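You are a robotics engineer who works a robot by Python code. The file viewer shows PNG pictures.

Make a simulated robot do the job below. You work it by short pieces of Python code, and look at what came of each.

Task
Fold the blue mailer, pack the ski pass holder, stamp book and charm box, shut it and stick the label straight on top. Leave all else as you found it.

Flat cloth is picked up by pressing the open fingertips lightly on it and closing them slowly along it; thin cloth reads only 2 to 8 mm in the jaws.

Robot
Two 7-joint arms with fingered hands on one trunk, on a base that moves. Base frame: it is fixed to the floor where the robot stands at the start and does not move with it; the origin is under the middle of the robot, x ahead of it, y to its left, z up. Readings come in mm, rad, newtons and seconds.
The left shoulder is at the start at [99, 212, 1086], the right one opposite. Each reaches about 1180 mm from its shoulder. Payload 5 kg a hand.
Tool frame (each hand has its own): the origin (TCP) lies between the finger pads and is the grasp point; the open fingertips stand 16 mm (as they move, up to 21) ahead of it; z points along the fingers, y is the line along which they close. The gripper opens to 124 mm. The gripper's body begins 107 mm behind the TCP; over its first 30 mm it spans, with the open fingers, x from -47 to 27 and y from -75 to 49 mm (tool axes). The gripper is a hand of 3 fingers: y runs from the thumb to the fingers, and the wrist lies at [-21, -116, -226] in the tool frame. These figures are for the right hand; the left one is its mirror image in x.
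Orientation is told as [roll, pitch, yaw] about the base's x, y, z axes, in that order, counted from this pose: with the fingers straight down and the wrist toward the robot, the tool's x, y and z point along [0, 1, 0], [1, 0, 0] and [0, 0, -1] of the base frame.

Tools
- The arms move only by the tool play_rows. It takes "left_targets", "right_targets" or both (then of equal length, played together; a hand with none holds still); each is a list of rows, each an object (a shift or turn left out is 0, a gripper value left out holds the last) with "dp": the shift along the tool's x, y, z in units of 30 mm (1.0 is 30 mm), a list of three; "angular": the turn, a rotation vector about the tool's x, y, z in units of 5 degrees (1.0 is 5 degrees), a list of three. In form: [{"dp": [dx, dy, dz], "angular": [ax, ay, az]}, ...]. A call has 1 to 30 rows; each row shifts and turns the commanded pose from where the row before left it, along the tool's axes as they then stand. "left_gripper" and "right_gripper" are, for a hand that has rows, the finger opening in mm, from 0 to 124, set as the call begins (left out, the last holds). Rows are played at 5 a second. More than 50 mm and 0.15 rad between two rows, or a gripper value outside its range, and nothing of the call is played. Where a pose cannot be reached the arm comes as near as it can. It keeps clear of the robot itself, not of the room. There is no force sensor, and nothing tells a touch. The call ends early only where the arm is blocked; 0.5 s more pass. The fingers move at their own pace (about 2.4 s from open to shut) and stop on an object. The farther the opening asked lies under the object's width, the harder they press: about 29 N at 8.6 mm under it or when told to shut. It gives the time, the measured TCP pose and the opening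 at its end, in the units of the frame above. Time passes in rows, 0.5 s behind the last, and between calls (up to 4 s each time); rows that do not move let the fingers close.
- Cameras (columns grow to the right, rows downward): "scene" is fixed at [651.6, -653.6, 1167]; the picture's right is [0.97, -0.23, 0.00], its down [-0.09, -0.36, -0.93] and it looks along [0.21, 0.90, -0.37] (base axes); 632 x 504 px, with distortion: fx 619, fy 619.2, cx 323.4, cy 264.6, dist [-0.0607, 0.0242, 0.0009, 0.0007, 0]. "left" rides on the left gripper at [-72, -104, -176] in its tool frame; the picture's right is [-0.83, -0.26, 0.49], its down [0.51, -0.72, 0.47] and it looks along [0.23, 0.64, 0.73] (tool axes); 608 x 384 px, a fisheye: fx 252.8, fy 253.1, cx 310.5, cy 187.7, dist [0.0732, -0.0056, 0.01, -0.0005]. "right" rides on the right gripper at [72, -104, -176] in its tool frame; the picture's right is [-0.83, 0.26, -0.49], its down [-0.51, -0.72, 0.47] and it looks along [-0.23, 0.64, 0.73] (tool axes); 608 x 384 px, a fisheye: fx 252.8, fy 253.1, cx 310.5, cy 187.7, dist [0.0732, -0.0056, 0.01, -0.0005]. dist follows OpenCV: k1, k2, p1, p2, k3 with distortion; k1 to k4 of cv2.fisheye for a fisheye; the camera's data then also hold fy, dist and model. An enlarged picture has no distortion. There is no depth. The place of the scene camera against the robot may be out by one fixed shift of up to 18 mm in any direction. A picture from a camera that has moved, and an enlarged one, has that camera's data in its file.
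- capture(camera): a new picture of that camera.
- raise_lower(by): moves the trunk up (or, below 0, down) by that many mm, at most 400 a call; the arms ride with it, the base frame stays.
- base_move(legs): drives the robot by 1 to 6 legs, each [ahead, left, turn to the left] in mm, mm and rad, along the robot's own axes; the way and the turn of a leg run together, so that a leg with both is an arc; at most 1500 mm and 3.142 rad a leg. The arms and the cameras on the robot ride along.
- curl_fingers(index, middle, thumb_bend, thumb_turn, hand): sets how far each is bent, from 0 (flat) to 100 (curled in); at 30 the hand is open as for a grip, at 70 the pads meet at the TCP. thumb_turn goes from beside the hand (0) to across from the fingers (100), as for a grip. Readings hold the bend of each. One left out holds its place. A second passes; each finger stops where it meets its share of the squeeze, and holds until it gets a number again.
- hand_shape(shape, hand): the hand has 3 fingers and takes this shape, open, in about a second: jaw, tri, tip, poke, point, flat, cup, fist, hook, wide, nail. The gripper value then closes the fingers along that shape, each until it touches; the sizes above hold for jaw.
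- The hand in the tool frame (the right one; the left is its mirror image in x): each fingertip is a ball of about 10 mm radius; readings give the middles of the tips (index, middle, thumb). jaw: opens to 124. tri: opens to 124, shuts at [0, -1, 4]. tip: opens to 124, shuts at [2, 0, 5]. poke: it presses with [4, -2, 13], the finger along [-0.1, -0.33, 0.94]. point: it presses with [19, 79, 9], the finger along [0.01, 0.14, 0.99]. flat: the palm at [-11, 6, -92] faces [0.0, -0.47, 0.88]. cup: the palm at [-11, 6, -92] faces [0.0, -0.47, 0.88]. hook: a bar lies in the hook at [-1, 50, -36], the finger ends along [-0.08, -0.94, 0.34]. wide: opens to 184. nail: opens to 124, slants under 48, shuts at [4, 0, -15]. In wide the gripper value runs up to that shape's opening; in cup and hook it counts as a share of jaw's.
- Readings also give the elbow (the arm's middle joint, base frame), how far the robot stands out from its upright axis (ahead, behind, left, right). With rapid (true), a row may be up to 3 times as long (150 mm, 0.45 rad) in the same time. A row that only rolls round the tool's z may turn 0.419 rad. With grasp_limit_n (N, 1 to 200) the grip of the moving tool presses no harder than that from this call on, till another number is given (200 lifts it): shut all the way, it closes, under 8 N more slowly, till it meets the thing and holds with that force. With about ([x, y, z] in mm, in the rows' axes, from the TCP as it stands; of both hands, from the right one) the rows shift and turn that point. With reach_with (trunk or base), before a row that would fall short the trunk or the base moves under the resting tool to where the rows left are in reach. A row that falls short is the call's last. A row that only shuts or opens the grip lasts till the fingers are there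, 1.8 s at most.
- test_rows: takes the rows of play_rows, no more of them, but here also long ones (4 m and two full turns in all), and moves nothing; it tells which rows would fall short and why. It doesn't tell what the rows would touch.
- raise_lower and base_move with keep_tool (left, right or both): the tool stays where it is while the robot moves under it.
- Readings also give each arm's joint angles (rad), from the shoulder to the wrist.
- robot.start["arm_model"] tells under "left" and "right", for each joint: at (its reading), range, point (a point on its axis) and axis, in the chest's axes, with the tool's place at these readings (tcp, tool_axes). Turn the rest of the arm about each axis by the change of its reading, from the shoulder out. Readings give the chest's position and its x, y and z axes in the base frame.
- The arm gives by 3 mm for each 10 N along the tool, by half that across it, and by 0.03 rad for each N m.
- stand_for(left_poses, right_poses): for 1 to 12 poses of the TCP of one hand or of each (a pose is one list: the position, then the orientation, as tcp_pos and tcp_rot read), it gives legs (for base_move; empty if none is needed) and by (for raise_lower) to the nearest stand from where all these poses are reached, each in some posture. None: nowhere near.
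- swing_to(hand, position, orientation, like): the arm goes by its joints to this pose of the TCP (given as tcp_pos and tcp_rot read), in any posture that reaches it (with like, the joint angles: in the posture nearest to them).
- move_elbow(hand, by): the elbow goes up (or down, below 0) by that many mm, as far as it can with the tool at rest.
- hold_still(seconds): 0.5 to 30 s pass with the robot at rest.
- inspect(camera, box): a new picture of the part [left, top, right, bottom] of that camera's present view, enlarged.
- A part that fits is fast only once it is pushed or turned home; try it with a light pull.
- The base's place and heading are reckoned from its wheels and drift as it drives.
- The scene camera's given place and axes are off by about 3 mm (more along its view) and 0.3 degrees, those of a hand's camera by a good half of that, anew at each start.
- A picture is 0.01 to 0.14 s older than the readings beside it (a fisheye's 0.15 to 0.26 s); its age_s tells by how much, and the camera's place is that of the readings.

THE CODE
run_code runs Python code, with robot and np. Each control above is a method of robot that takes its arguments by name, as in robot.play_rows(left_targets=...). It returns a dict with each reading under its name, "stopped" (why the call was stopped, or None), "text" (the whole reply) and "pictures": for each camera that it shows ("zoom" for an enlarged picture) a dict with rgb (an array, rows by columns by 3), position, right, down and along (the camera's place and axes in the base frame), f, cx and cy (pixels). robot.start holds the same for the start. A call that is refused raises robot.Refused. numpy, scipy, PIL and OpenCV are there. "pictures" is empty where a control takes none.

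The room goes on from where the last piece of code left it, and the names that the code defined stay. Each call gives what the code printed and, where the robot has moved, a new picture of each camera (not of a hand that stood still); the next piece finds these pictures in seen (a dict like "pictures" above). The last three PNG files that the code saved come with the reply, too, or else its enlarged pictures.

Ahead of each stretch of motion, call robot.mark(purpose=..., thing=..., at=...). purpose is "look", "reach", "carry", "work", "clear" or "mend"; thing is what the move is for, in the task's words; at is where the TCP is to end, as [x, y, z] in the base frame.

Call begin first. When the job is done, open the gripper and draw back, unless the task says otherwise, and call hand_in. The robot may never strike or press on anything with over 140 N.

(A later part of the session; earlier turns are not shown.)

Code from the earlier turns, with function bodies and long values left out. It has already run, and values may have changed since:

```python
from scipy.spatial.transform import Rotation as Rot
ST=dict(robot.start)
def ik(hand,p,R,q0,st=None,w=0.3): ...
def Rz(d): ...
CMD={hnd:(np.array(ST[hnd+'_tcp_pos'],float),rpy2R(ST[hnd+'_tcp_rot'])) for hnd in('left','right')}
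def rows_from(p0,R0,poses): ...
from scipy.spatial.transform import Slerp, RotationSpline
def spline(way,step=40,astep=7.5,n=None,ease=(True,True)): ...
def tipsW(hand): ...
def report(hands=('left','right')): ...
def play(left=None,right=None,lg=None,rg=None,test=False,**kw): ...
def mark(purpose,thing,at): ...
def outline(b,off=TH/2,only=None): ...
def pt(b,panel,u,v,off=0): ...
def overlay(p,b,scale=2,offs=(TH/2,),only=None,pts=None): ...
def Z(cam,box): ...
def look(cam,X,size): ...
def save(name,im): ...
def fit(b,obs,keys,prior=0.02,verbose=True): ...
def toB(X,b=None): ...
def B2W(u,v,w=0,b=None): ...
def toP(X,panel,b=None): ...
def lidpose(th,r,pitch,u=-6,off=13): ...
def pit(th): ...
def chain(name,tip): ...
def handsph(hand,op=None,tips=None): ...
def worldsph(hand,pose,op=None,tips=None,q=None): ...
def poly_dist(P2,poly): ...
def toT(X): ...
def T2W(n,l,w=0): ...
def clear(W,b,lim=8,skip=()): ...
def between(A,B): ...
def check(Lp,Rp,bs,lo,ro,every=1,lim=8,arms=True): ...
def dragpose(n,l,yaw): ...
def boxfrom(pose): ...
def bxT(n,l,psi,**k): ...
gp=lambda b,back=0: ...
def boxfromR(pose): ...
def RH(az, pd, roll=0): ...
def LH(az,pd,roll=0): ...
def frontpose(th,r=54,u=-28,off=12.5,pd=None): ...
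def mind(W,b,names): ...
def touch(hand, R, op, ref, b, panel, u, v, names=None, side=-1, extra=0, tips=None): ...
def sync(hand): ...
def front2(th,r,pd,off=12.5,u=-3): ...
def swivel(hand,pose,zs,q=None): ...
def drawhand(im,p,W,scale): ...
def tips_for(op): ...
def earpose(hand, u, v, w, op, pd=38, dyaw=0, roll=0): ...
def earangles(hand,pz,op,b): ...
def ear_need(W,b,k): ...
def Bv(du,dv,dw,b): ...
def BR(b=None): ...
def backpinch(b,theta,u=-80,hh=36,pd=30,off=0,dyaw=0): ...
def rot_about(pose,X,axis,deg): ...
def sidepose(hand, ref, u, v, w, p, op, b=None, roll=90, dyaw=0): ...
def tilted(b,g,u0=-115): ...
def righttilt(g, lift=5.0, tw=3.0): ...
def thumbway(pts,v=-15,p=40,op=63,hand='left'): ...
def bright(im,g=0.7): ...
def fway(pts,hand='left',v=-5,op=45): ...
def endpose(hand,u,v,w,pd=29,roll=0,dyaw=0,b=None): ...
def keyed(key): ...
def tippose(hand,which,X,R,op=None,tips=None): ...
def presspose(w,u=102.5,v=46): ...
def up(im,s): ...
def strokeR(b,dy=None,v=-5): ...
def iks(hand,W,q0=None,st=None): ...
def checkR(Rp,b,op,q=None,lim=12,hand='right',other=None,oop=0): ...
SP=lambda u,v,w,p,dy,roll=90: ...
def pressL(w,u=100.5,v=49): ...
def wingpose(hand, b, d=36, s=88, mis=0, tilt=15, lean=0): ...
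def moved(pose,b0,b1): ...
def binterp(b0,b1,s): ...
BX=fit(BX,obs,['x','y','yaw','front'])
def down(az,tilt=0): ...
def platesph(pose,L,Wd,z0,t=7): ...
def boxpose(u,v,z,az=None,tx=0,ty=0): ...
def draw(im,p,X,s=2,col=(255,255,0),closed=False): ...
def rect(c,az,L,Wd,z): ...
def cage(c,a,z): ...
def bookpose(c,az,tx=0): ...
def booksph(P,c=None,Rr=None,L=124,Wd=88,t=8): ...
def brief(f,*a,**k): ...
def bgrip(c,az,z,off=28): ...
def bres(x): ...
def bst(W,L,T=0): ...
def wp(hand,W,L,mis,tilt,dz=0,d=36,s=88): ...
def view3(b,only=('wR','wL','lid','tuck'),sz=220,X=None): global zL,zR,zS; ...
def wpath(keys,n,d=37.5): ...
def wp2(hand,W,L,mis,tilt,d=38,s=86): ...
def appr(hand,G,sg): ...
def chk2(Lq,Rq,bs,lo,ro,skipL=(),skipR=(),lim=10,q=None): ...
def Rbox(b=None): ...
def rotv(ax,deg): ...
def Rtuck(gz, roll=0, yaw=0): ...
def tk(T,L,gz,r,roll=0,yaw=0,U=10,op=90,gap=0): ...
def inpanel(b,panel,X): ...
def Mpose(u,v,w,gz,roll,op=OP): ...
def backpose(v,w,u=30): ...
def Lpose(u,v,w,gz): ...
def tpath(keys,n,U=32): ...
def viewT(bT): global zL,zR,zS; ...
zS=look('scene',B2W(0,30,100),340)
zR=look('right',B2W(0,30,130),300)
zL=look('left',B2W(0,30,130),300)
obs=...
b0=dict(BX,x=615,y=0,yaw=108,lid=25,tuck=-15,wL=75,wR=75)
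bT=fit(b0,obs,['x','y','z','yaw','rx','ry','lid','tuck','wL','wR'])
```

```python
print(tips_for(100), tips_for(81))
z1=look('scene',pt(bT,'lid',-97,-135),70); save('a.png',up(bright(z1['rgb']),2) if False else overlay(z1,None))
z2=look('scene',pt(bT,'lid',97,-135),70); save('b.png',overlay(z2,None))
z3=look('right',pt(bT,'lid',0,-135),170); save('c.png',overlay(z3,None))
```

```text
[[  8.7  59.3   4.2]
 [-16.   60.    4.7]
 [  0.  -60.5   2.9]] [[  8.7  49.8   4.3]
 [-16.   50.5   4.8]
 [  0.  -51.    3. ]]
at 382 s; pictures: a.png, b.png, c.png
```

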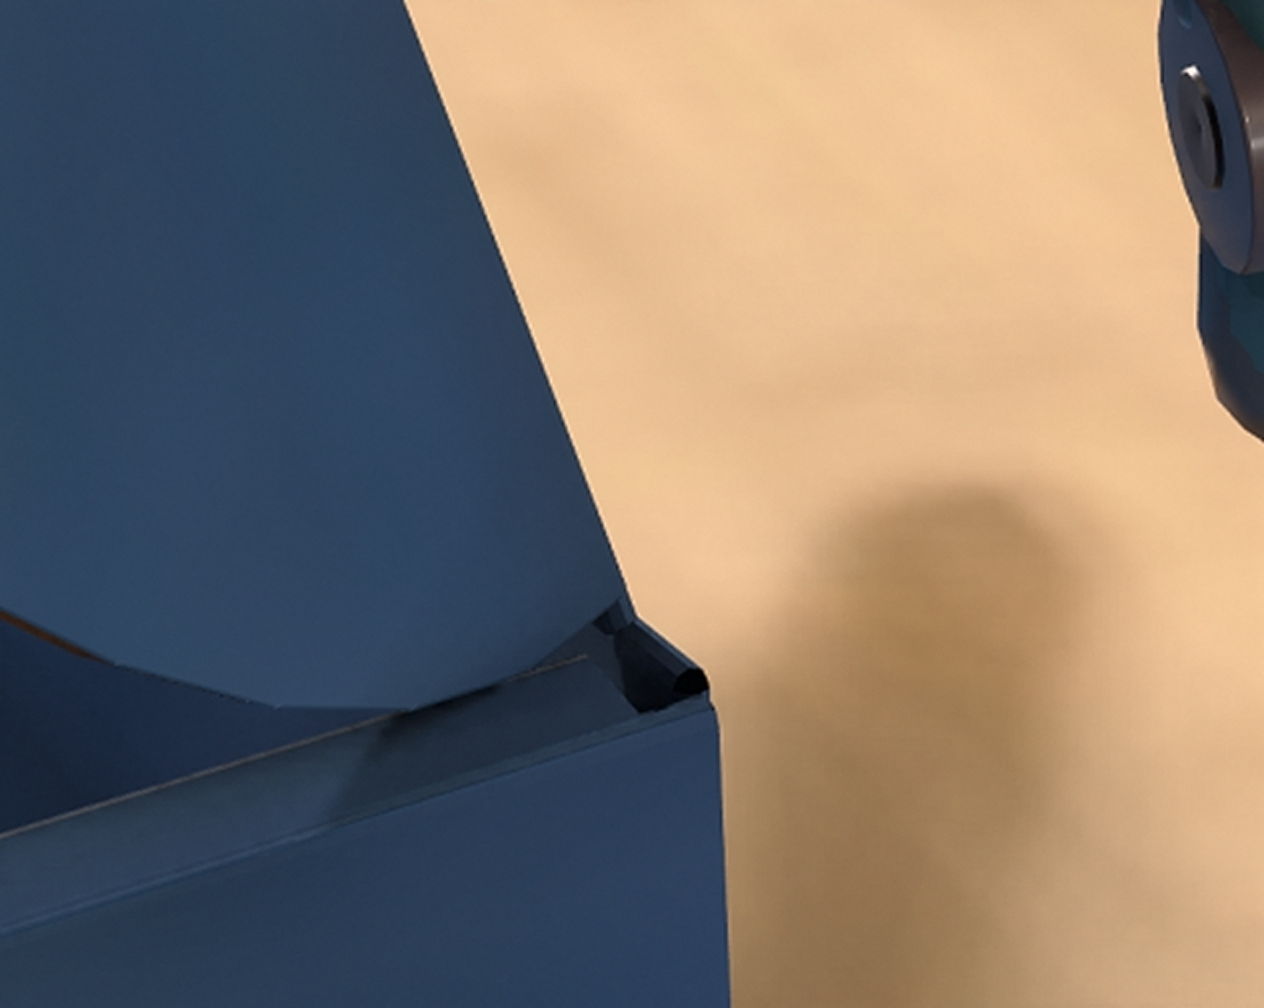

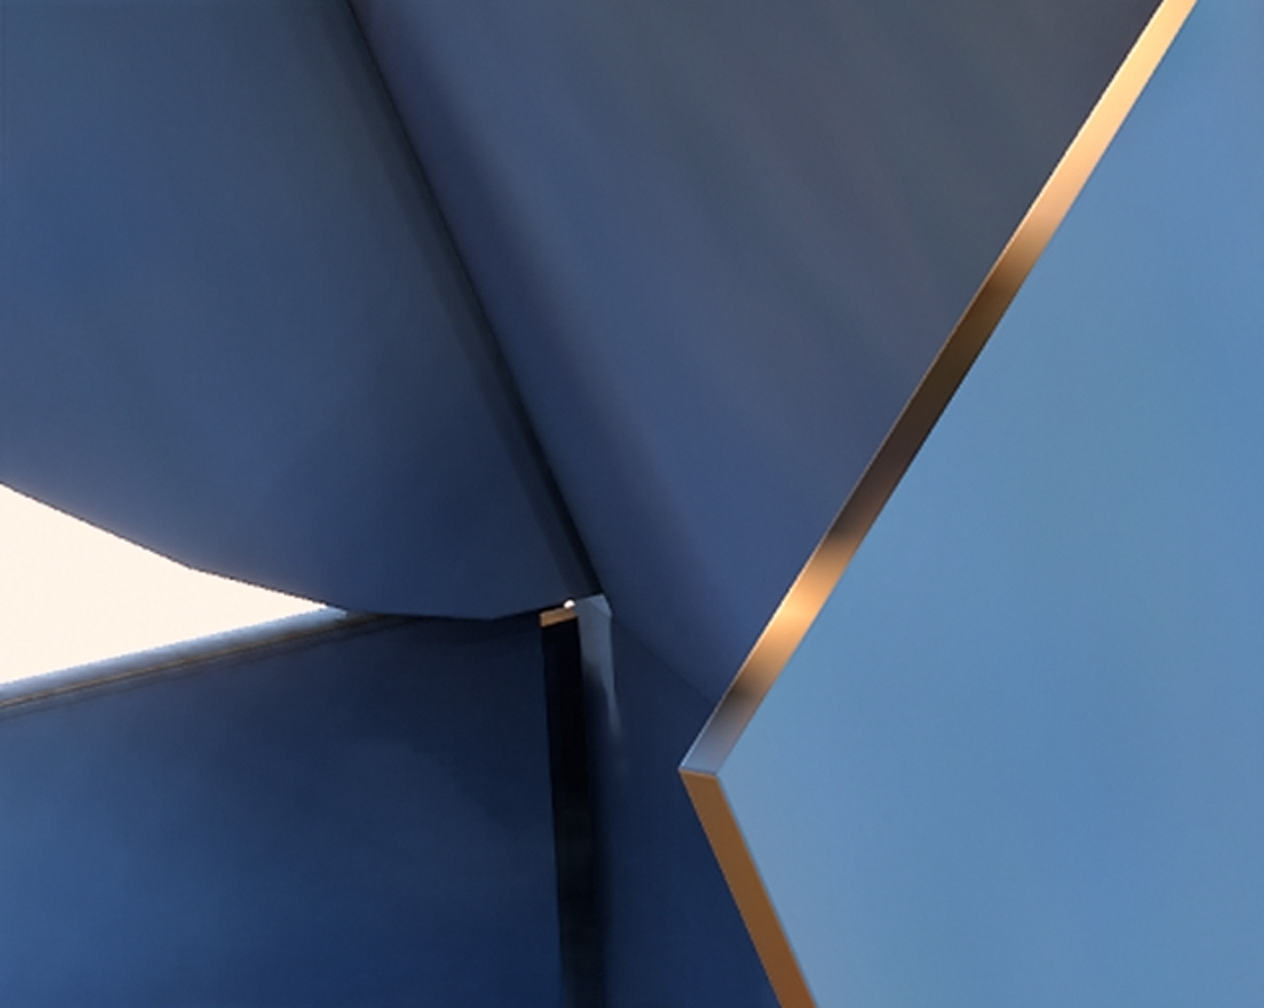

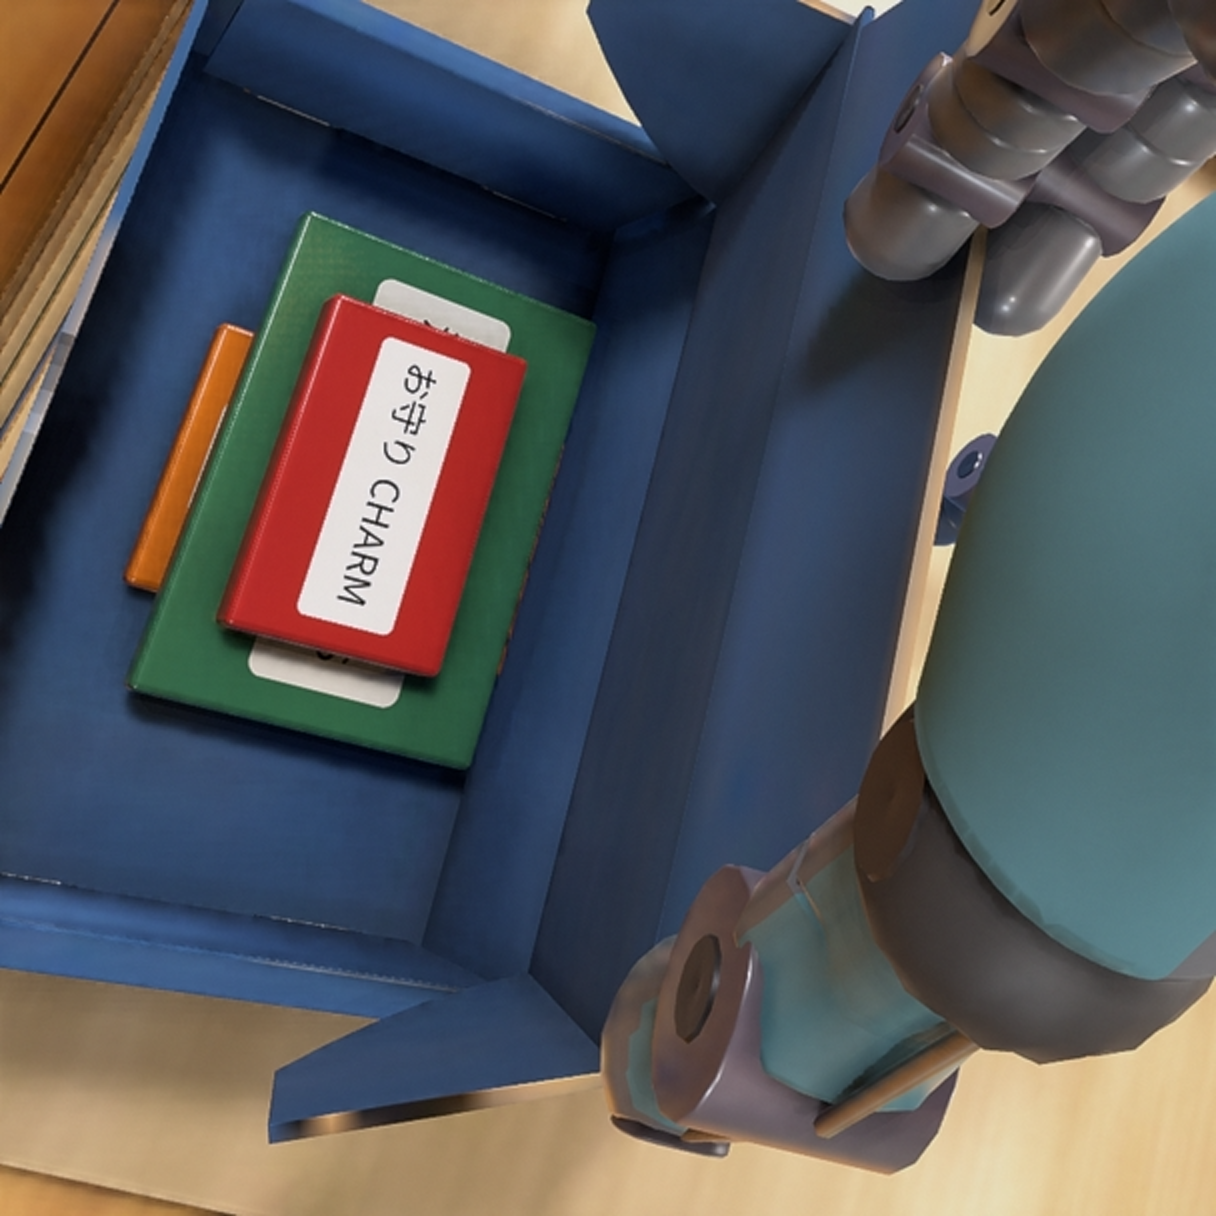

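```python
BX0=dict(BX); BX.update(x=618.2,y=-5.9,yaw=110.4); Uv=Rz(BX['yaw'])[:,0]; Vv=Rz(BX['yaw'])[:,1]
bN=dict(BX,lid=24,tuck=-16,wL=70.5,wR=69)
def back(P,d,extra=(0,0,0)): return (P[0]-d*P[1][:,2]+np.array(extra,float),P[1])
ql=np.array(ST['left_joint angles']); qr=np.array(ST['right_joint angles'])
for hand,q0 in (('left',ql),('right',qr)):
  for tilt in (10,18,27):
    for mis in (0,12,24):
        P=wp2(hand,70,24,mis,tilt); q,e=ik(hand,*P,q0); q2,e2=ik(hand,*back(P,50),q)
        A=worldsph(hand,P,42,q=q); A2=worldsph(hand,back(P,50),42,q=q2); B=worldsph('right',CMD['right'],100,q=qr)
        print(hand,tilt,mis,P[0].round(),q.round(2),round(e,1),round(e2,1),q2[3].round(2),clear(A,bN,6),(between(A,B),between(A2,B)) if hand=='left' else '')
print([j['range'] for j in robot.start['arm_model']['left']['joints']] if 'joints' in robot.start['arm_model']['left'] else robot.start['arm_model']['left'].keys())
```

```text
left 10 0 [587. 101. 926.] [ 1.6  1.  -1.2  2.3  1.1 -1.1 -0.4] 0.0 0.0 2.4 {} ((27, 'palm', 'index'), (36, 'middle', 'index'))
left 10 12 [587. 100. 926.] [ 1.6  1.  -1.2  2.4  0.9 -1.1 -0.1] 0.0 0.0 2.45 {} ((24, 'palm', 'index'), (24, 'middle', 'index'))
left 10 24 [588. 100. 926.] [ 1.5  1.  -1.2  2.4  0.7 -1.1  0.1] 0.0 0.0 2.49 {} ((20, 'middle', 'index'), (12, 'middle', 'index'))
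left 18 0 [587. 101. 926.] [ 1.6  1.  -1.2  2.4  0.9 -1.  -0.4] 0.0 0.0 2.48 {} ((42, 'palm', 'index'), (48, 'middle', 'index'))
left 18 12 [587. 100. 926.] [ 1.5  1.  -1.2  2.4  0.7 -1.1 -0.1] 0.0 2.6 2.51 {} ((37, 'palm', 'index'), (36, 'middle', 'index'))
left 18 24 [587. 100. 926.] [ 1.5  1.  -1.2  2.5  0.6 -1.2  0.1] 0.0 12.4 2.51 {} ((28, 'middle', 'index'), (24, 'middle', 'index'))
left 27 0 [587. 101. 925.] [ 1.5  1.1 -1.2  2.5  0.7 -0.9 -0.4] 0.0 12.5 2.51 {} ((58, 'middle', 'index'), (60, 'middle', 'index'))
left 27 12 [587. 100. 925.] [ 1.5  1.  -1.2  2.5  0.5 -1.1 -0.1] 0.0 25.2 2.51 {} ((47, 'middle', 'index'), (49, 'middle', 'index'))
left 27 24 [587. 100. 925.] [ 1.5  1.  -1.3  2.5  0.3 -1.2  0.1] 0.9 32.0 2.51 {} ((37, 'middle', 'index'), (37, 'middle', 'index'))
right 10 0 [ 665. -107.  926.] [ 1.7  0.9 -1.2  1.9  1.8 -1.2 -1.6] 0.0 0.0 1.99 {} 
right 10 12 [ 664. -107.  926.] [ 1.6  0.9 -1.2  2.   1.8 -1.1 -1.4] 0.0 0.0 2.05 {} 
right 10 24 [ 664. -106.  926.] [ 1.6  1.  -1.2  2.   1.6 -0.9 -1.1] 0.0 0.0 2.11 {} 
right 18 0 [ 664. -107.  926.] [ 1.6  1.  -1.2  2.   1.8 -1.1 -1.6] 0.0 0.0 2.05 {} 
right 18 12 [ 664. -107.  926.] [ 1.6  1.  -1.2  2.   1.7 -0.9 -1.4] 0.0 0.0 2.12 {} 
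right 18 24 [ 664. -106.  926.] [ 1.6  1.  -1.2  2.1  1.6 -0.8 -1.1] 0.0 0.0 2.19 {} 
right 27 0 [ 664. -108.  925.] [ 1.6  1.  -1.2  2.   1.9 -0.9 -1.8] 0.0 0.0 2.1 {} 
right 27 12 [ 664. -107.  925.] [ 1.6  1.1 -1.2  2.1  1.7 -0.7 -1.5] 0.0 0.0 2.18 {} 
right 27 24 [ 663. -106.  925.] [ 1.6  1.1 -1.3  2.2  1.4 -0.6 -1.2] 0.0 0.0 2.26 {} 
dict_keys(['at', 'range', 'point', 'axis', 'slides', 'tcp', 'tool_axes'])
at 382 s; pictures: none, as the robot has not moved
```

```python
TILT=14
PL=wp2('left',70.5,24,6,TILT)
def mixR(A,B,t): return Slerp([0,1],Rot.from_matrix([A,B]))(t).as_matrix()
R0=CMD['left'][1]
way=[CMD['left'],(B2W(165,-115,95),mixR(R0,PL[1],.2)),(B2W(200,-35,150),mixR(R0,PL[1],.6)),(B2W(165,38,168),mixR(R0,PL[1],.95)),back(PL,46),PL]
Lq=spline(way,step=36,astep=7)
print(len(Lq)); chk2(Lq,[CMD['right']],bN,[70,60,50,42],100,skipR=('tuck',),lim=10)
play(left=Lq,test=True)
```

```text
16
0 L {} R {} (80, 'cam', 'middle') 
1 L {} R {} (98, 'palm', 'middle') 
2 L {} R {} (98, 'palm', 'middle') 
3 L {} R {} (98, 'palm', 'middle') 
4 L {} R {} (98, 'palm', 'middle') 
5 L {} R {} (96, 'palm', 'middle') 
6 L {} R {} (87, 'middle', 'middle') 
7 L {} R {} (80, 'middle', 'middle') 
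8 L {} R {} (84, 'middle', 'middle') 
9 L {} R {} (85, 'middle', 'index') 
10 L {} R {} (82, 'middle', 'index') 
11 L {} R {} (79, 'middle', 'index') ERR 8 0
12 L {} R {} (55, 'middle', 'index') 
13 L {} R {} (31, 'middle', 'index') 
14 L {} R {} (32, 'palm', 'index') 
15 L {} R {} (32, 'palm', 'index') 
ql [1.61, 1.03, -1.25, 2.39, 0.93, -1.03, -0.24] qr [1.85, 0.66, -1.12, 2.01, 1.53, -1.47, -0.44]
left hand would fall short: row 12 (row 12: joint 4 at its end (1 is at the shoulder); short by 12.0 mm and 0.035 rad; another posture of the arm reaches the last pose; with reach_with the robot looks for a place from which the rows are in reach)
left fingertips at the last pose, as now bent (base frame): [[589.0, 50.0, 912.0], [610.0, 52.0, 925.0], [583.0, 150.0, 925.0]]
at 382 s; pictures: scene
```

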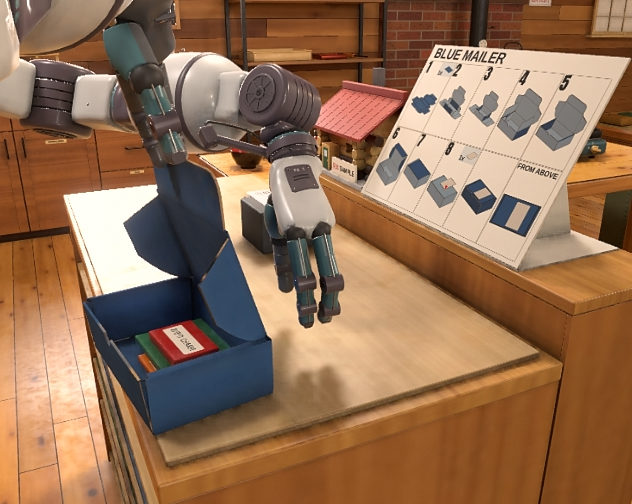

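```python
PL=wp2('left',70.5,24,4,TILT)
way=[CMD['left'],(B2W(165,-115,95),mixR(R0,PL[1],.2)),(B2W(196,-45,155),mixR(R0,PL[1],.55)),(B2W(155,10,180),mixR(R0,PL[1],.88)),back(PL,44),PL]
Lq=spline(way,step=36,astep=7)
print(len(Lq)); chk2(Lq,[CMD['right']],bN,[70,60,50,42],100,skipR=('tuck',),lim=12)
print(robot.test_rows(left_targets=rows_from(*CMD['left'],Lq))['text'])
for P in Lq[-7:]: print([inpanel(bN,'wL',P[0]+P[1]@(t*[-1,1,1]))[0].round() for t in tips_for(42)])
```

```text
15
0 L {} R {} (80, 'cam', 'middle') 
1 L {} R {} (98, 'palm', 'middle') 
2 L {} R {} (98, 'palm', 'middle') 
3 L {} R {} (98, 'palm', 'middle') 
4 L {} R {} (98, 'palm', 'middle') 
5 L {} R {} (96, 'palm', 'middle') 
6 L {} R {} (87, 'middle', 'middle') 
7 L {} R {} (79, 'middle', 'middle') 
8 L {} R {} (78, 'middle', 'middle') 
9 L {} R {} (71, 'middle', 'index') 
10 L {} R {} (56, 'middle', 'index') 
11 L {} R {} (44, 'middle', 'index') 
12 L {} R {} (36, 'middle', 'index') 
13 L {} R {} (34, 'palm', 'index') 
14 L {} R {} (33, 'palm', 'index') 
ql [1.56, 1.02, -1.19, 2.38, 0.97, -1.05, -0.31] qr [1.85, 0.66, -1.12, 2.01, 1.53, -1.47, -0.44]
every row is in reach
left fingertips at the last pose, as now bent (base frame): [[588.0, 51.0, 912.0], [608.0, 52.0, 924.0], [585.0, 150.0, 925.0]]
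[array([ 130., -219.,  -63.]), array([ 105., -218.,  -64.]), array([ 127., -218., -125.])]
[array([ 148., -242.,  -51.]), array([ 123., -243.,  -53.]), array([ 145., -242., -114.])]
[array([ 159., -258.,  -25.]), array([ 135., -261.,  -26.]), array([ 156., -259.,  -87.])]
[array([ 160., -262.,    8.]), array([ 135., -266.,    7.]), array([ 156., -264.,  -55.])]
[array([ 151., -248.,   32.]), array([ 127., -254.,   31.]), array([ 147., -252.,  -30.])]
[array([ 146., -224.,   32.]), array([ 121., -229.,   31.]), array([ 142., -227.,  -30.])]
[array([ 143., -212.,   31.]), array([ 119., -218.,   30.]), array([ 139., -216.,  -31.])]
at 382 s; pictures: scene
```

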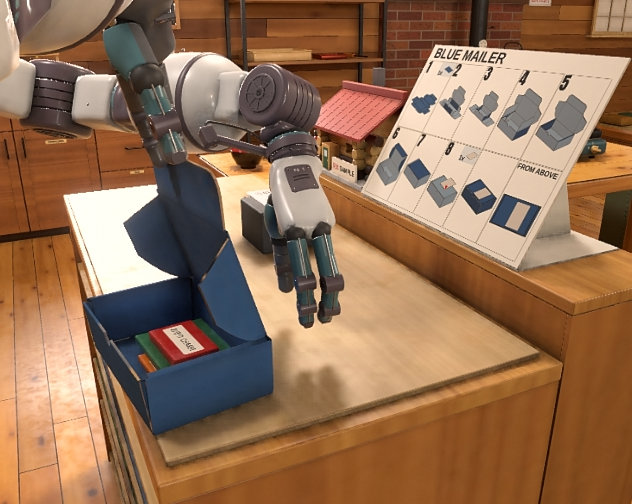

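```python
mark('mend','blue mailer (left wing, to hold the box)',PL[0])
r=play(left=Lq+[Lq[-1]],lg=42); report(['left'])
view3(bN,only=('wR','wL','lid','tuck','front'),X=pt(bN,'wL',130,-215))
save('b.png',overlay(zL,bN,only=('wL','lid','tuck'),pts=tipsW('left')))
```

```text
left tcp [586.3 100.3 925.7] err [-0.8 -0.1 -0.3] roterr [-0.1 -0.  -0. ] open 40.7 wide bend [57.0, 57.0, 57.0, 100.0] 
   tips [[-7.5, 30.9, 5.3], [15.0, 29.9, 4.8], [0.4, -32.6, 3.9]] elbow [324.6, 600.0, 1080.0] q [1.543, 1.016, -1.169, 2.384, 0.965, -1.056, -0.316]
t 385.9 stopped None chest [59.9, -0.7, 1221.0]
at 386 s; pictures: scene, left, a.png, c.png, b.png
```

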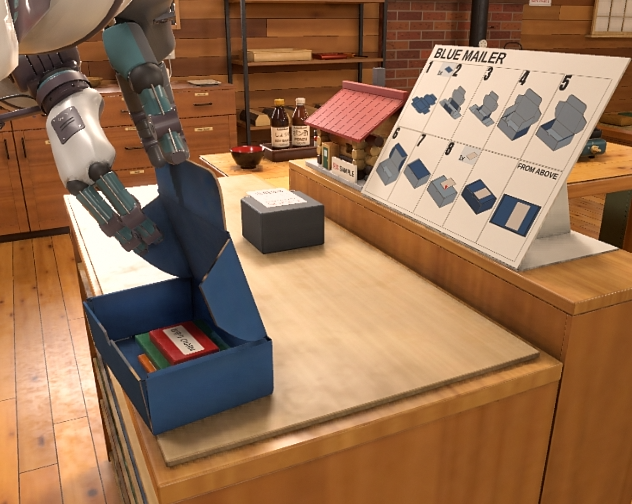

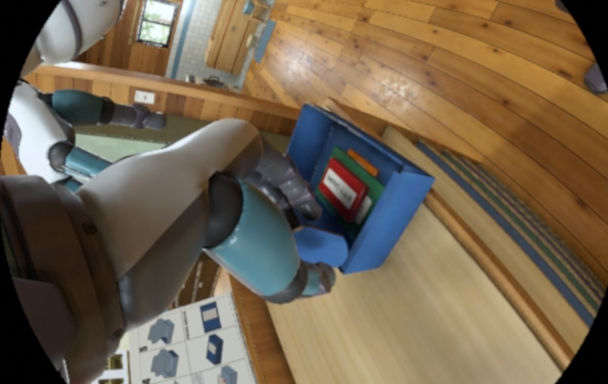

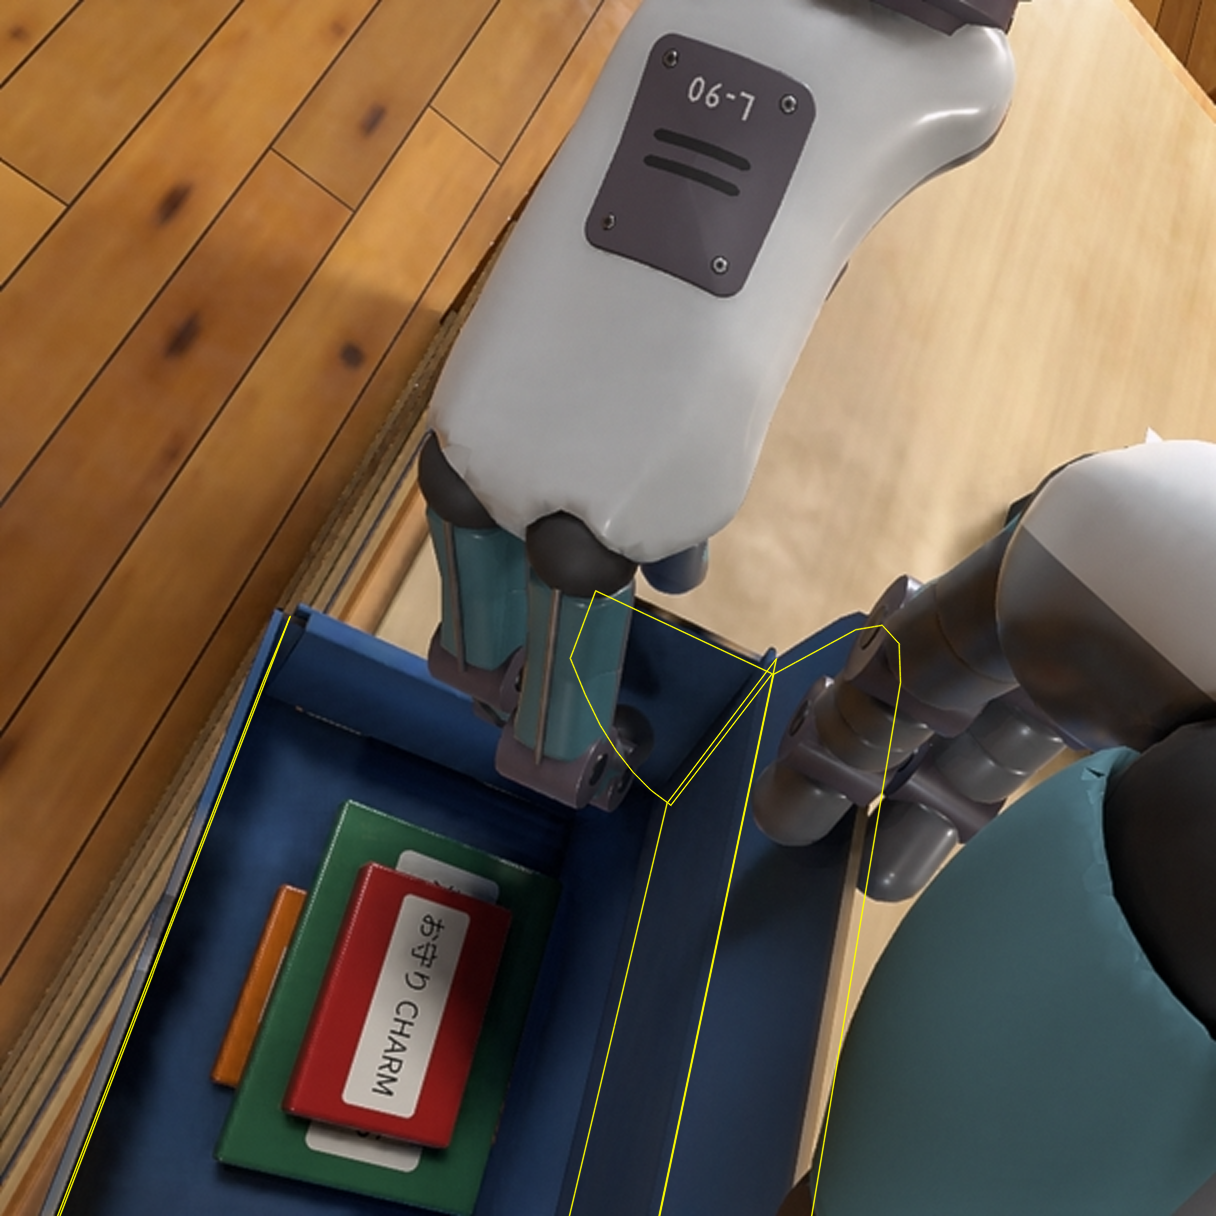

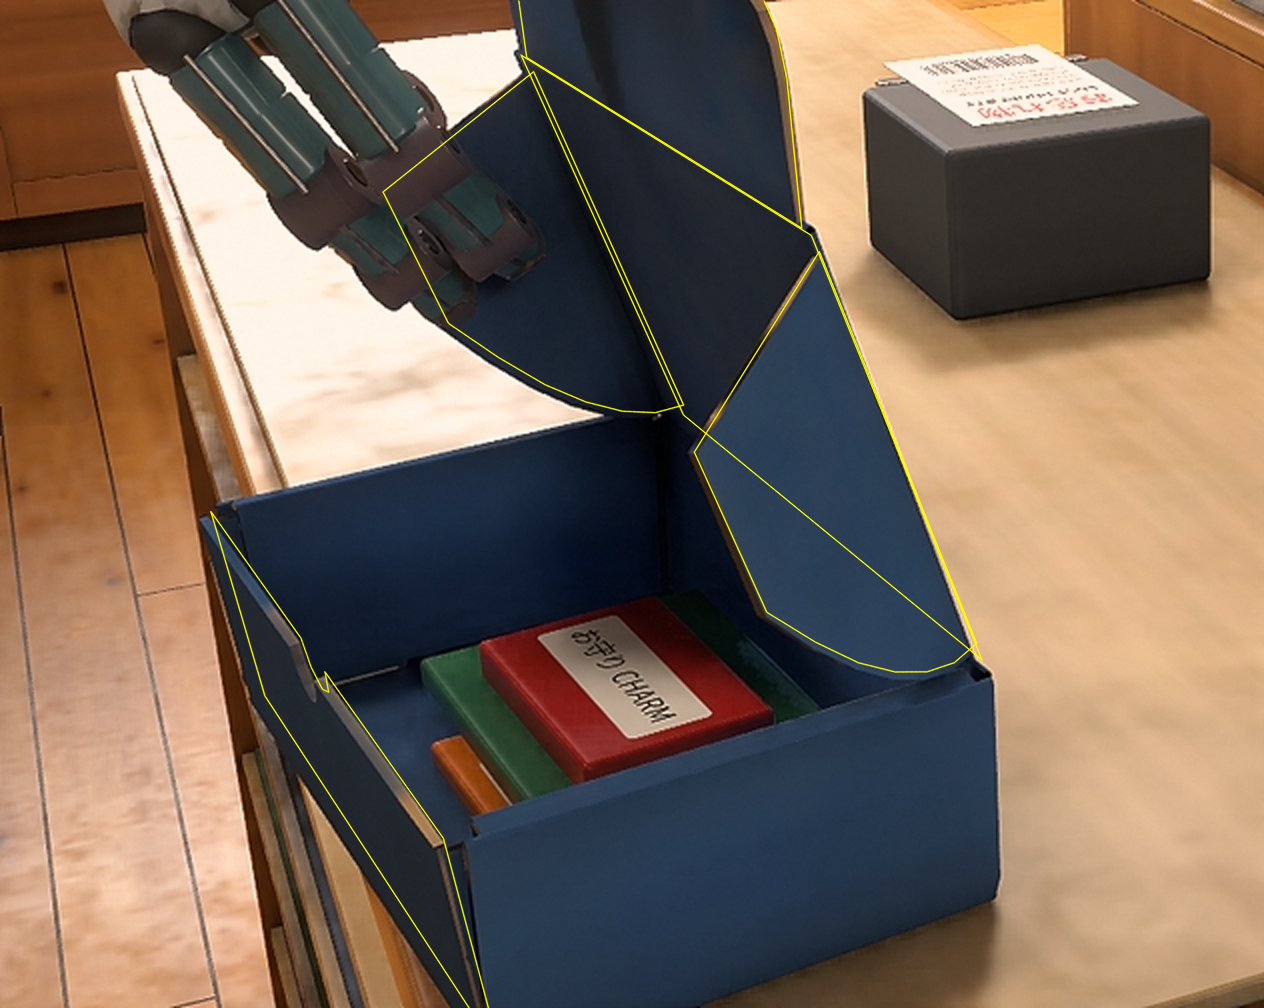

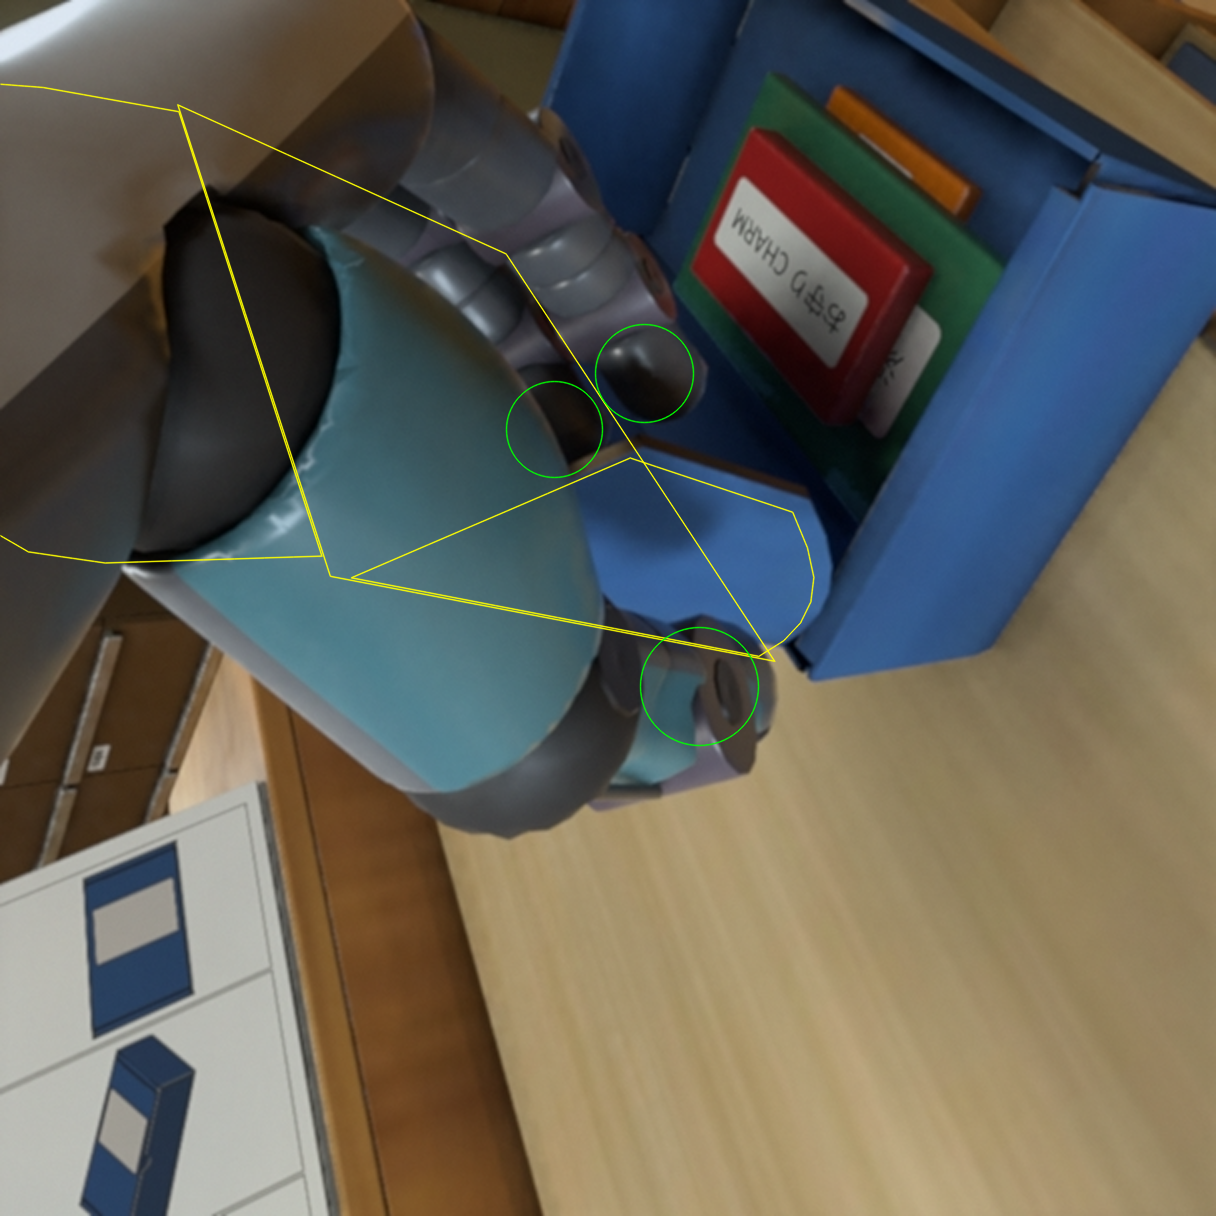

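```python
mark('mend','blue mailer (hold the left wing)',PL[0])
r=play(left=[CMD['left']],lg=0,grasp_limit_n=18); report(['left'])
P0=CMD['right']; 
mark('mend','blue mailer (free the right fingers from the tuck)',P0[0]+[0,0,24])
r=play(right=[(P0[0]+[0,0,d],P0[1]) for d in (4,10,17,24,24)]); report(['left','right'])
zS=look('scene',B2W(0,-10,130),380); save('c.png',overlay(zS,bN,only=('wR','wL','lid','tuck','front','oR'),pts=tipsW('right')))
zR=look('right',pt(bN,'lid',0,-230),220); save('a.png',overlay(zR,bN,only=('wR','lid','tuck','front')))
```

```text
left tcp [586.5 100.  925.4] err [-0.6 -0.4 -0.6] roterr [ 0.   0.1 -0.1] open 0.0 wide bend [70.0, 70.0, 69.0, 100.0] 
   tips [[-8.6, 7.3, 5.1], [15.2, 8.7, 5.1], [0.0, -10.9, 3.4]] elbow [324.6, 600.0, 1080.0] q [1.543, 1.016, -1.169, 2.384, 0.967, -1.056, -0.318]
t 387.8 stopped None chest [60.2, -0.9, 1221.0]
left tcp [586.6 100.2 925.4] err [-0.5 -0.2 -0.6] roterr [-0.1  0.1 -0.1] open 0.0 wide bend [70.0, 70.0, 70.0, 100.0] 
   tips [[-7.6, 5.8, 5.0], [15.7, 9.1, 5.2], [0.0, -10.9, 3.4]] elbow [324.6, 600.0, 1080.0] q [1.543, 1.016, -1.169, 2.384, 0.967, -1.056, -0.318]
right tcp [ 630.7  -24.2 1069.6] err [0.4 0.7 1.2] roterr [ 0.1 -0.1 -0.1] open 98.9 wide bend [38.0, 38.0, 38.0, 99.0] 
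   tips [[8.8, 58.3, 5.7], [-16.5, 60.4, 4.3], [-0.6, -60.9, 4.5]] elbow [470.9, -478.0, 1146.7] q [1.881, 0.649, -1.094, 2.0, 1.56, -1.497, -0.429]
t 389.0 stopped None chest [60.0, -0.7, 1221.0]
at 389 s; pictures: scene, right, left, c.png, a.png
```

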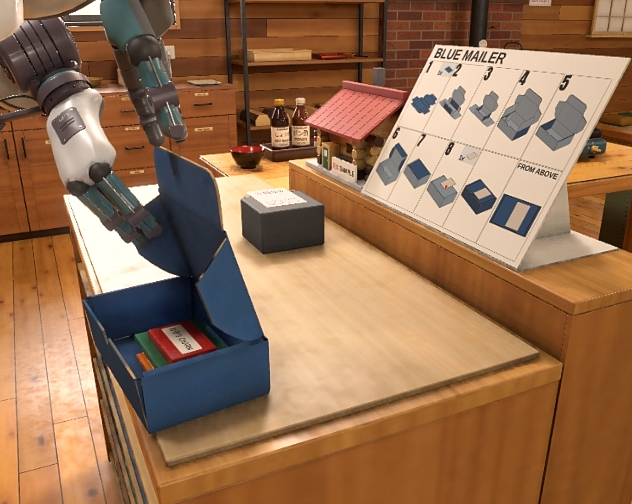

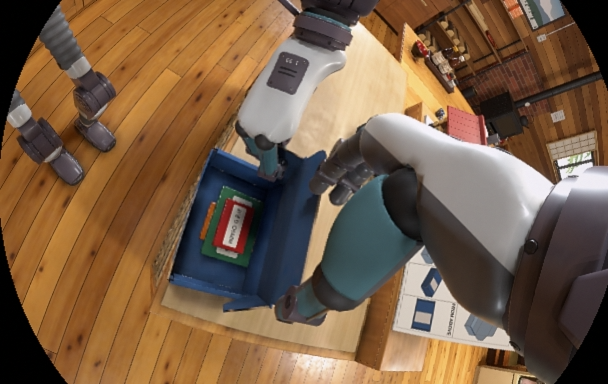

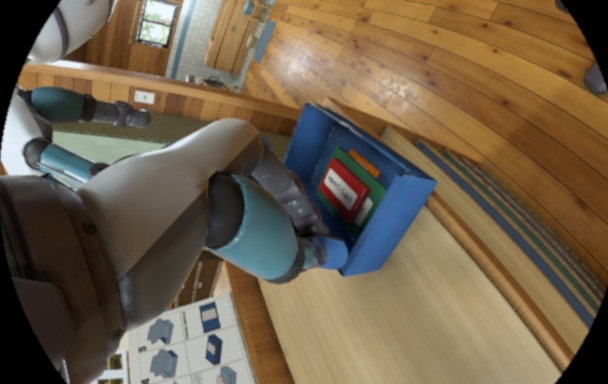

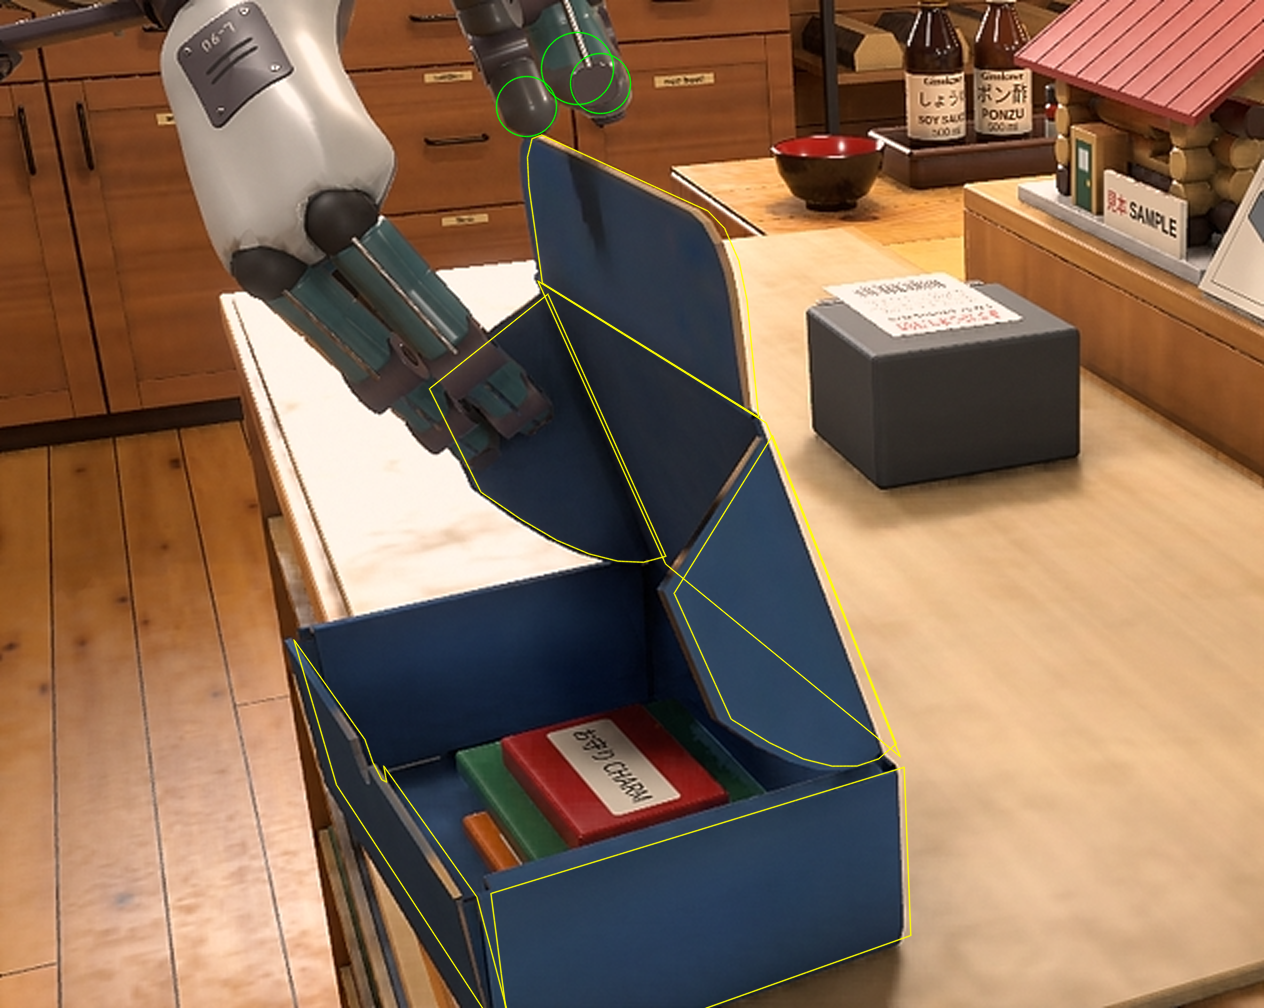

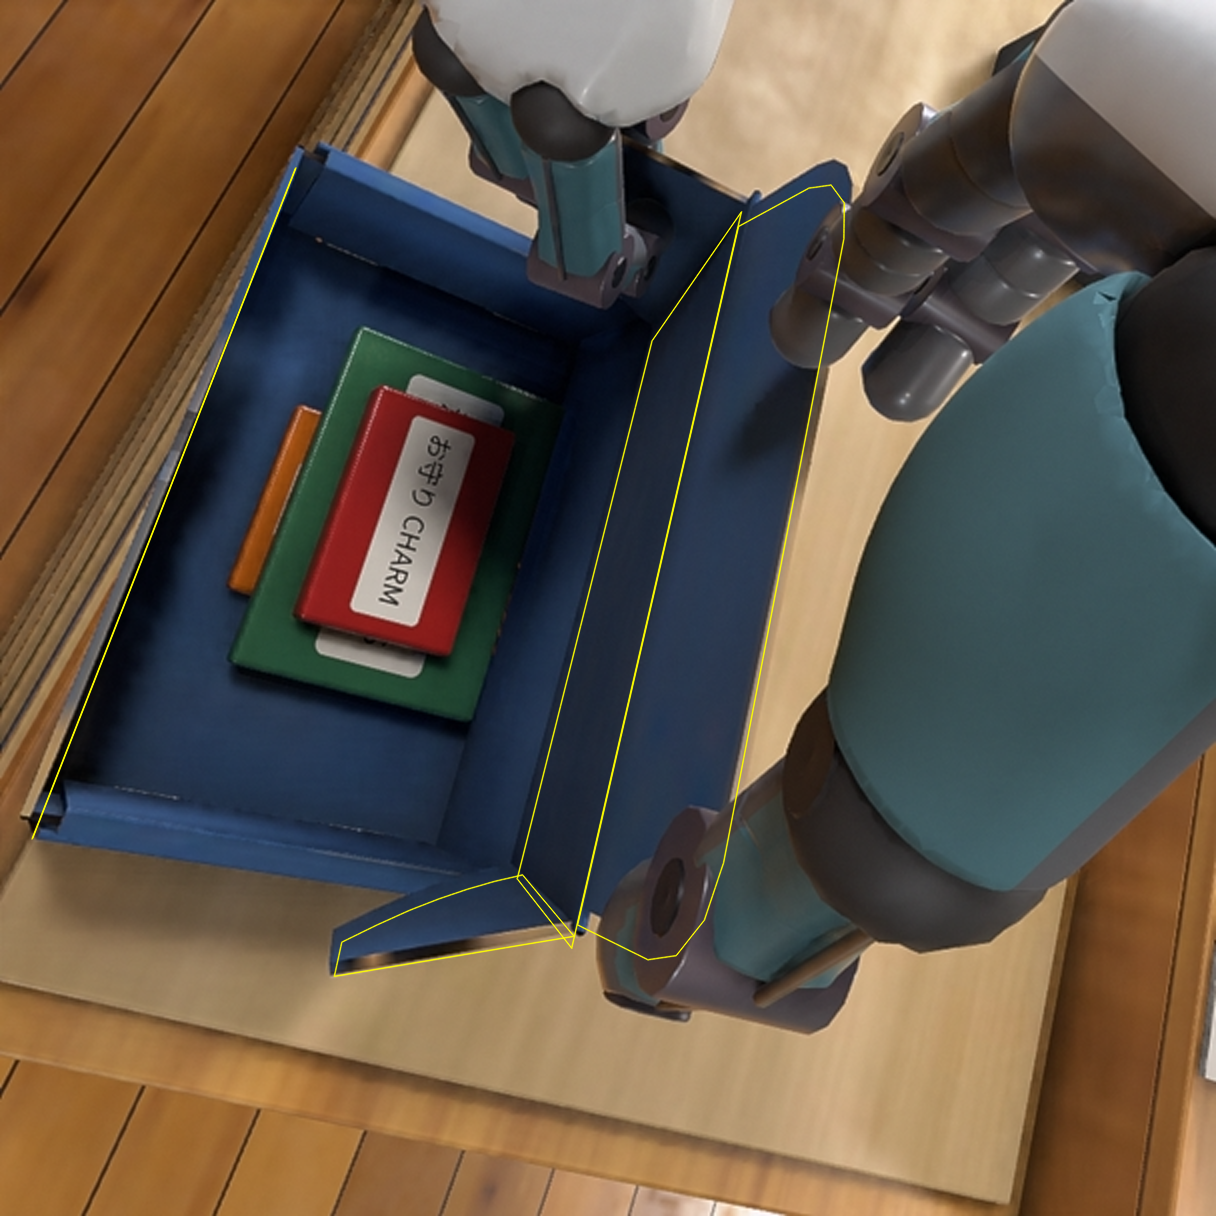

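```python
obs=[(zS,'lid',-97.5,-258,0,(759,421)),(zS,'lid',97.5,-258,1,(537,278)),(zS,'wR',-151,-233.5,0,(660,585)),(zS,'oR',-171.5,-67.7,-1,(897,768)),(zS,'oR',-108,-67.7,-1,(902,938)),(zS,'oR',-171.5,67.7,-1,(478,895)),(zS,'front',105,129,-1,(286,642)),(zS,'front',-105,129,0,(460,899)),
(zR,'front',105,129,0,(299,147)),(zR,'front',-105,129,0,(24,817)),(zR,'wR',-151,-233.5,0,(333,972)),(zR,'lid',97.5,-258,1,(757,193)),(zR,'lid',-97.5,-258,0,(583,933)),(zS,'tuck',-92.5,-294,0,(737,315))]
bN=fit(bN,obs,['x','y','yaw','lid','tuck','wR'])
BX.update(x=bN['x'],y=bN['y'],yaw=bN['yaw'])
print([inpanel(bN,'wL',t)[0].round(1) for t in tipsW('left')])
PR=wp2('right',bN['wR'],bN['lid'],6,TILT); R0=CMD['right'][1]
way=[CMD['right'],(B2W(-85,-14,280),mixR(R0,PR[1],.25)),(B2W(-135,8,243),mixR(R0,PR[1],.7)),back(PR,50),PR]
Rq=spline(way,step=36,astep=7); print(len(Rq),toB(CMD['right'][0],BX),toB(back(PR,50)[0],BX))
chk2([CMD['left']],Rq,bN,0,[90,80,70,60,50,42],skipL=('wL',),lim=14)
print(robot.test_rows(right_targets=rows_from(*CMD['right'],Rq))['text'])
```

```text
{'x': 615.7, 'y': -2.5, 'yaw': 109.6, 'lid': 23.4, 'tuck': -11.8, 'wR': 68.0} res [1.4 0.5 2.1 0.4 0.4 0.8 2.1 1.8 2.2 0.3 1.  3.8 1.4 5.3]
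[array([ 144.1, -211.4,   10.8]), array([ 121.3, -217. ,   12.3]), array([ 138.5, -214.9,   -6.4])]
10 [[-25.9  -6.2 278.6]] [[-115.4   16.3  179.8]]
0 L {} R {'tuck:index': 12, 'tuck:middle': 14} (55, 'palm', 'index') 
1 L {} R {'tuck:index': 14} (84, 'palm', 'index') 
2 L {} R {} (106, 'palm', 'index') 
3 L {} R {'tuck:middle': 13} (120, 'palm', 'middle') 
4 L {} R {} (127, 'middle', 'middle') 
5 L {} R {} (117, 'middle', 'middle') 
6 L {} R {} (103, 'middle', 'middle') 
7 L {} R {} (95, 'middle', 'middle') 
8 L {} R {} (91, 'middle', 'middle') 
9 L {} R {} (91, 'middle', 'middle') 
ql [1.54, 1.02, -1.17, 2.38, 0.97, -1.06, -0.32] qr [1.63, 0.95, -1.16, 1.98, 1.78, -1.08, -1.5]
every row is in reach
right fingertips at the last pose, as now bent (base frame): [[625.0, -60.0, 914.0], [641.0, -46.0, 927.0], [699.0, -153.0, 929.0]]
at 389 s; pictures: scene
```

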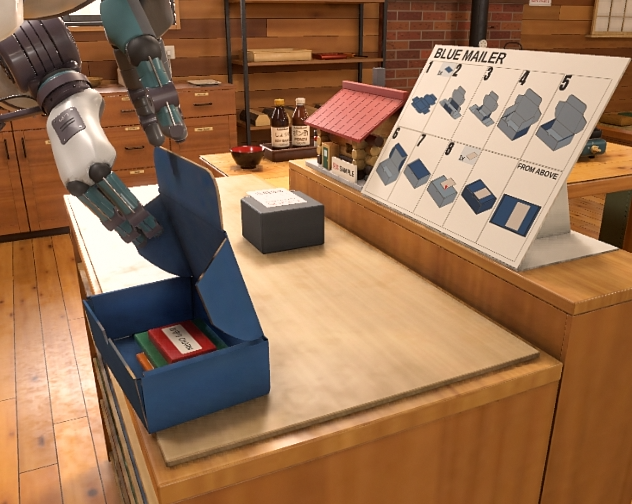

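```python
way=[CMD['right'],(B2W(-62,20,272),mixR(R0,PR[1],.3)),(B2W(-108,32,228),mixR(R0,PR[1],.78)),back(PR,46),PR]
Rq=spline(way,step=36,astep=7); print(len(Rq))
brief(chk2,[CMD['left']],Rq,bN,0,[90,80,70,60,50,42],skipL=('wL',),lim=12)
t=robot.test_rows(right_targets=rows_from(*CMD['right'],Rq))['text']; print(t)
if 'every row' in t:
    mark('mend','blue mailer (right wing)',PR[0])
    r=play(right=Rq+[Rq[-1]],rg=42); report(['right'])
    zS=look('scene',B2W(0,-10,110),340); save('c.png',overlay(zS,bN,only=('wR','lid','tuck','front','oR'),pts=tipsW('right')))
    zR=look('right',pt(bN,'wR',-130,-215),200); save('a.png',overlay(zR,bN,only=('wR','oR'),pts=tipsW('right')))
```

```text
9
ql [1.54, 1.02, -1.17, 2.38, 0.97, -1.06, -0.32] qr [1.63, 0.95, -1.16, 1.98, 1.78, -1.08, -1.5]
every row is in reach
right fingertips at the last pose, as now bent (base frame): [[625.0, -60.0, 914.0], [641.0, -46.0, 927.0], [699.0, -153.0, 929.0]]
right tcp [ 663.1 -105.5  927.1] err [ 1.  -0.5  0.3] roterr [-0.1 -0.  -0.1] open 40.5 wide bend [56.0, 56.0, 57.0, 100.0] 
   tips [[9.2, 29.7, 5.2], [-15.2, 30.5, 4.8], [-0.1, -31.5, 4.1]] elbow [356.4, -567.4, 1050.7] q [1.499, 0.904, -0.983, 1.976, 1.712, -1.183, -1.484]
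t 391.4 stopped None chest [60.1, -0.9, 1220.1]
at 391 s; pictures: scene, right, c.png, a.png
```

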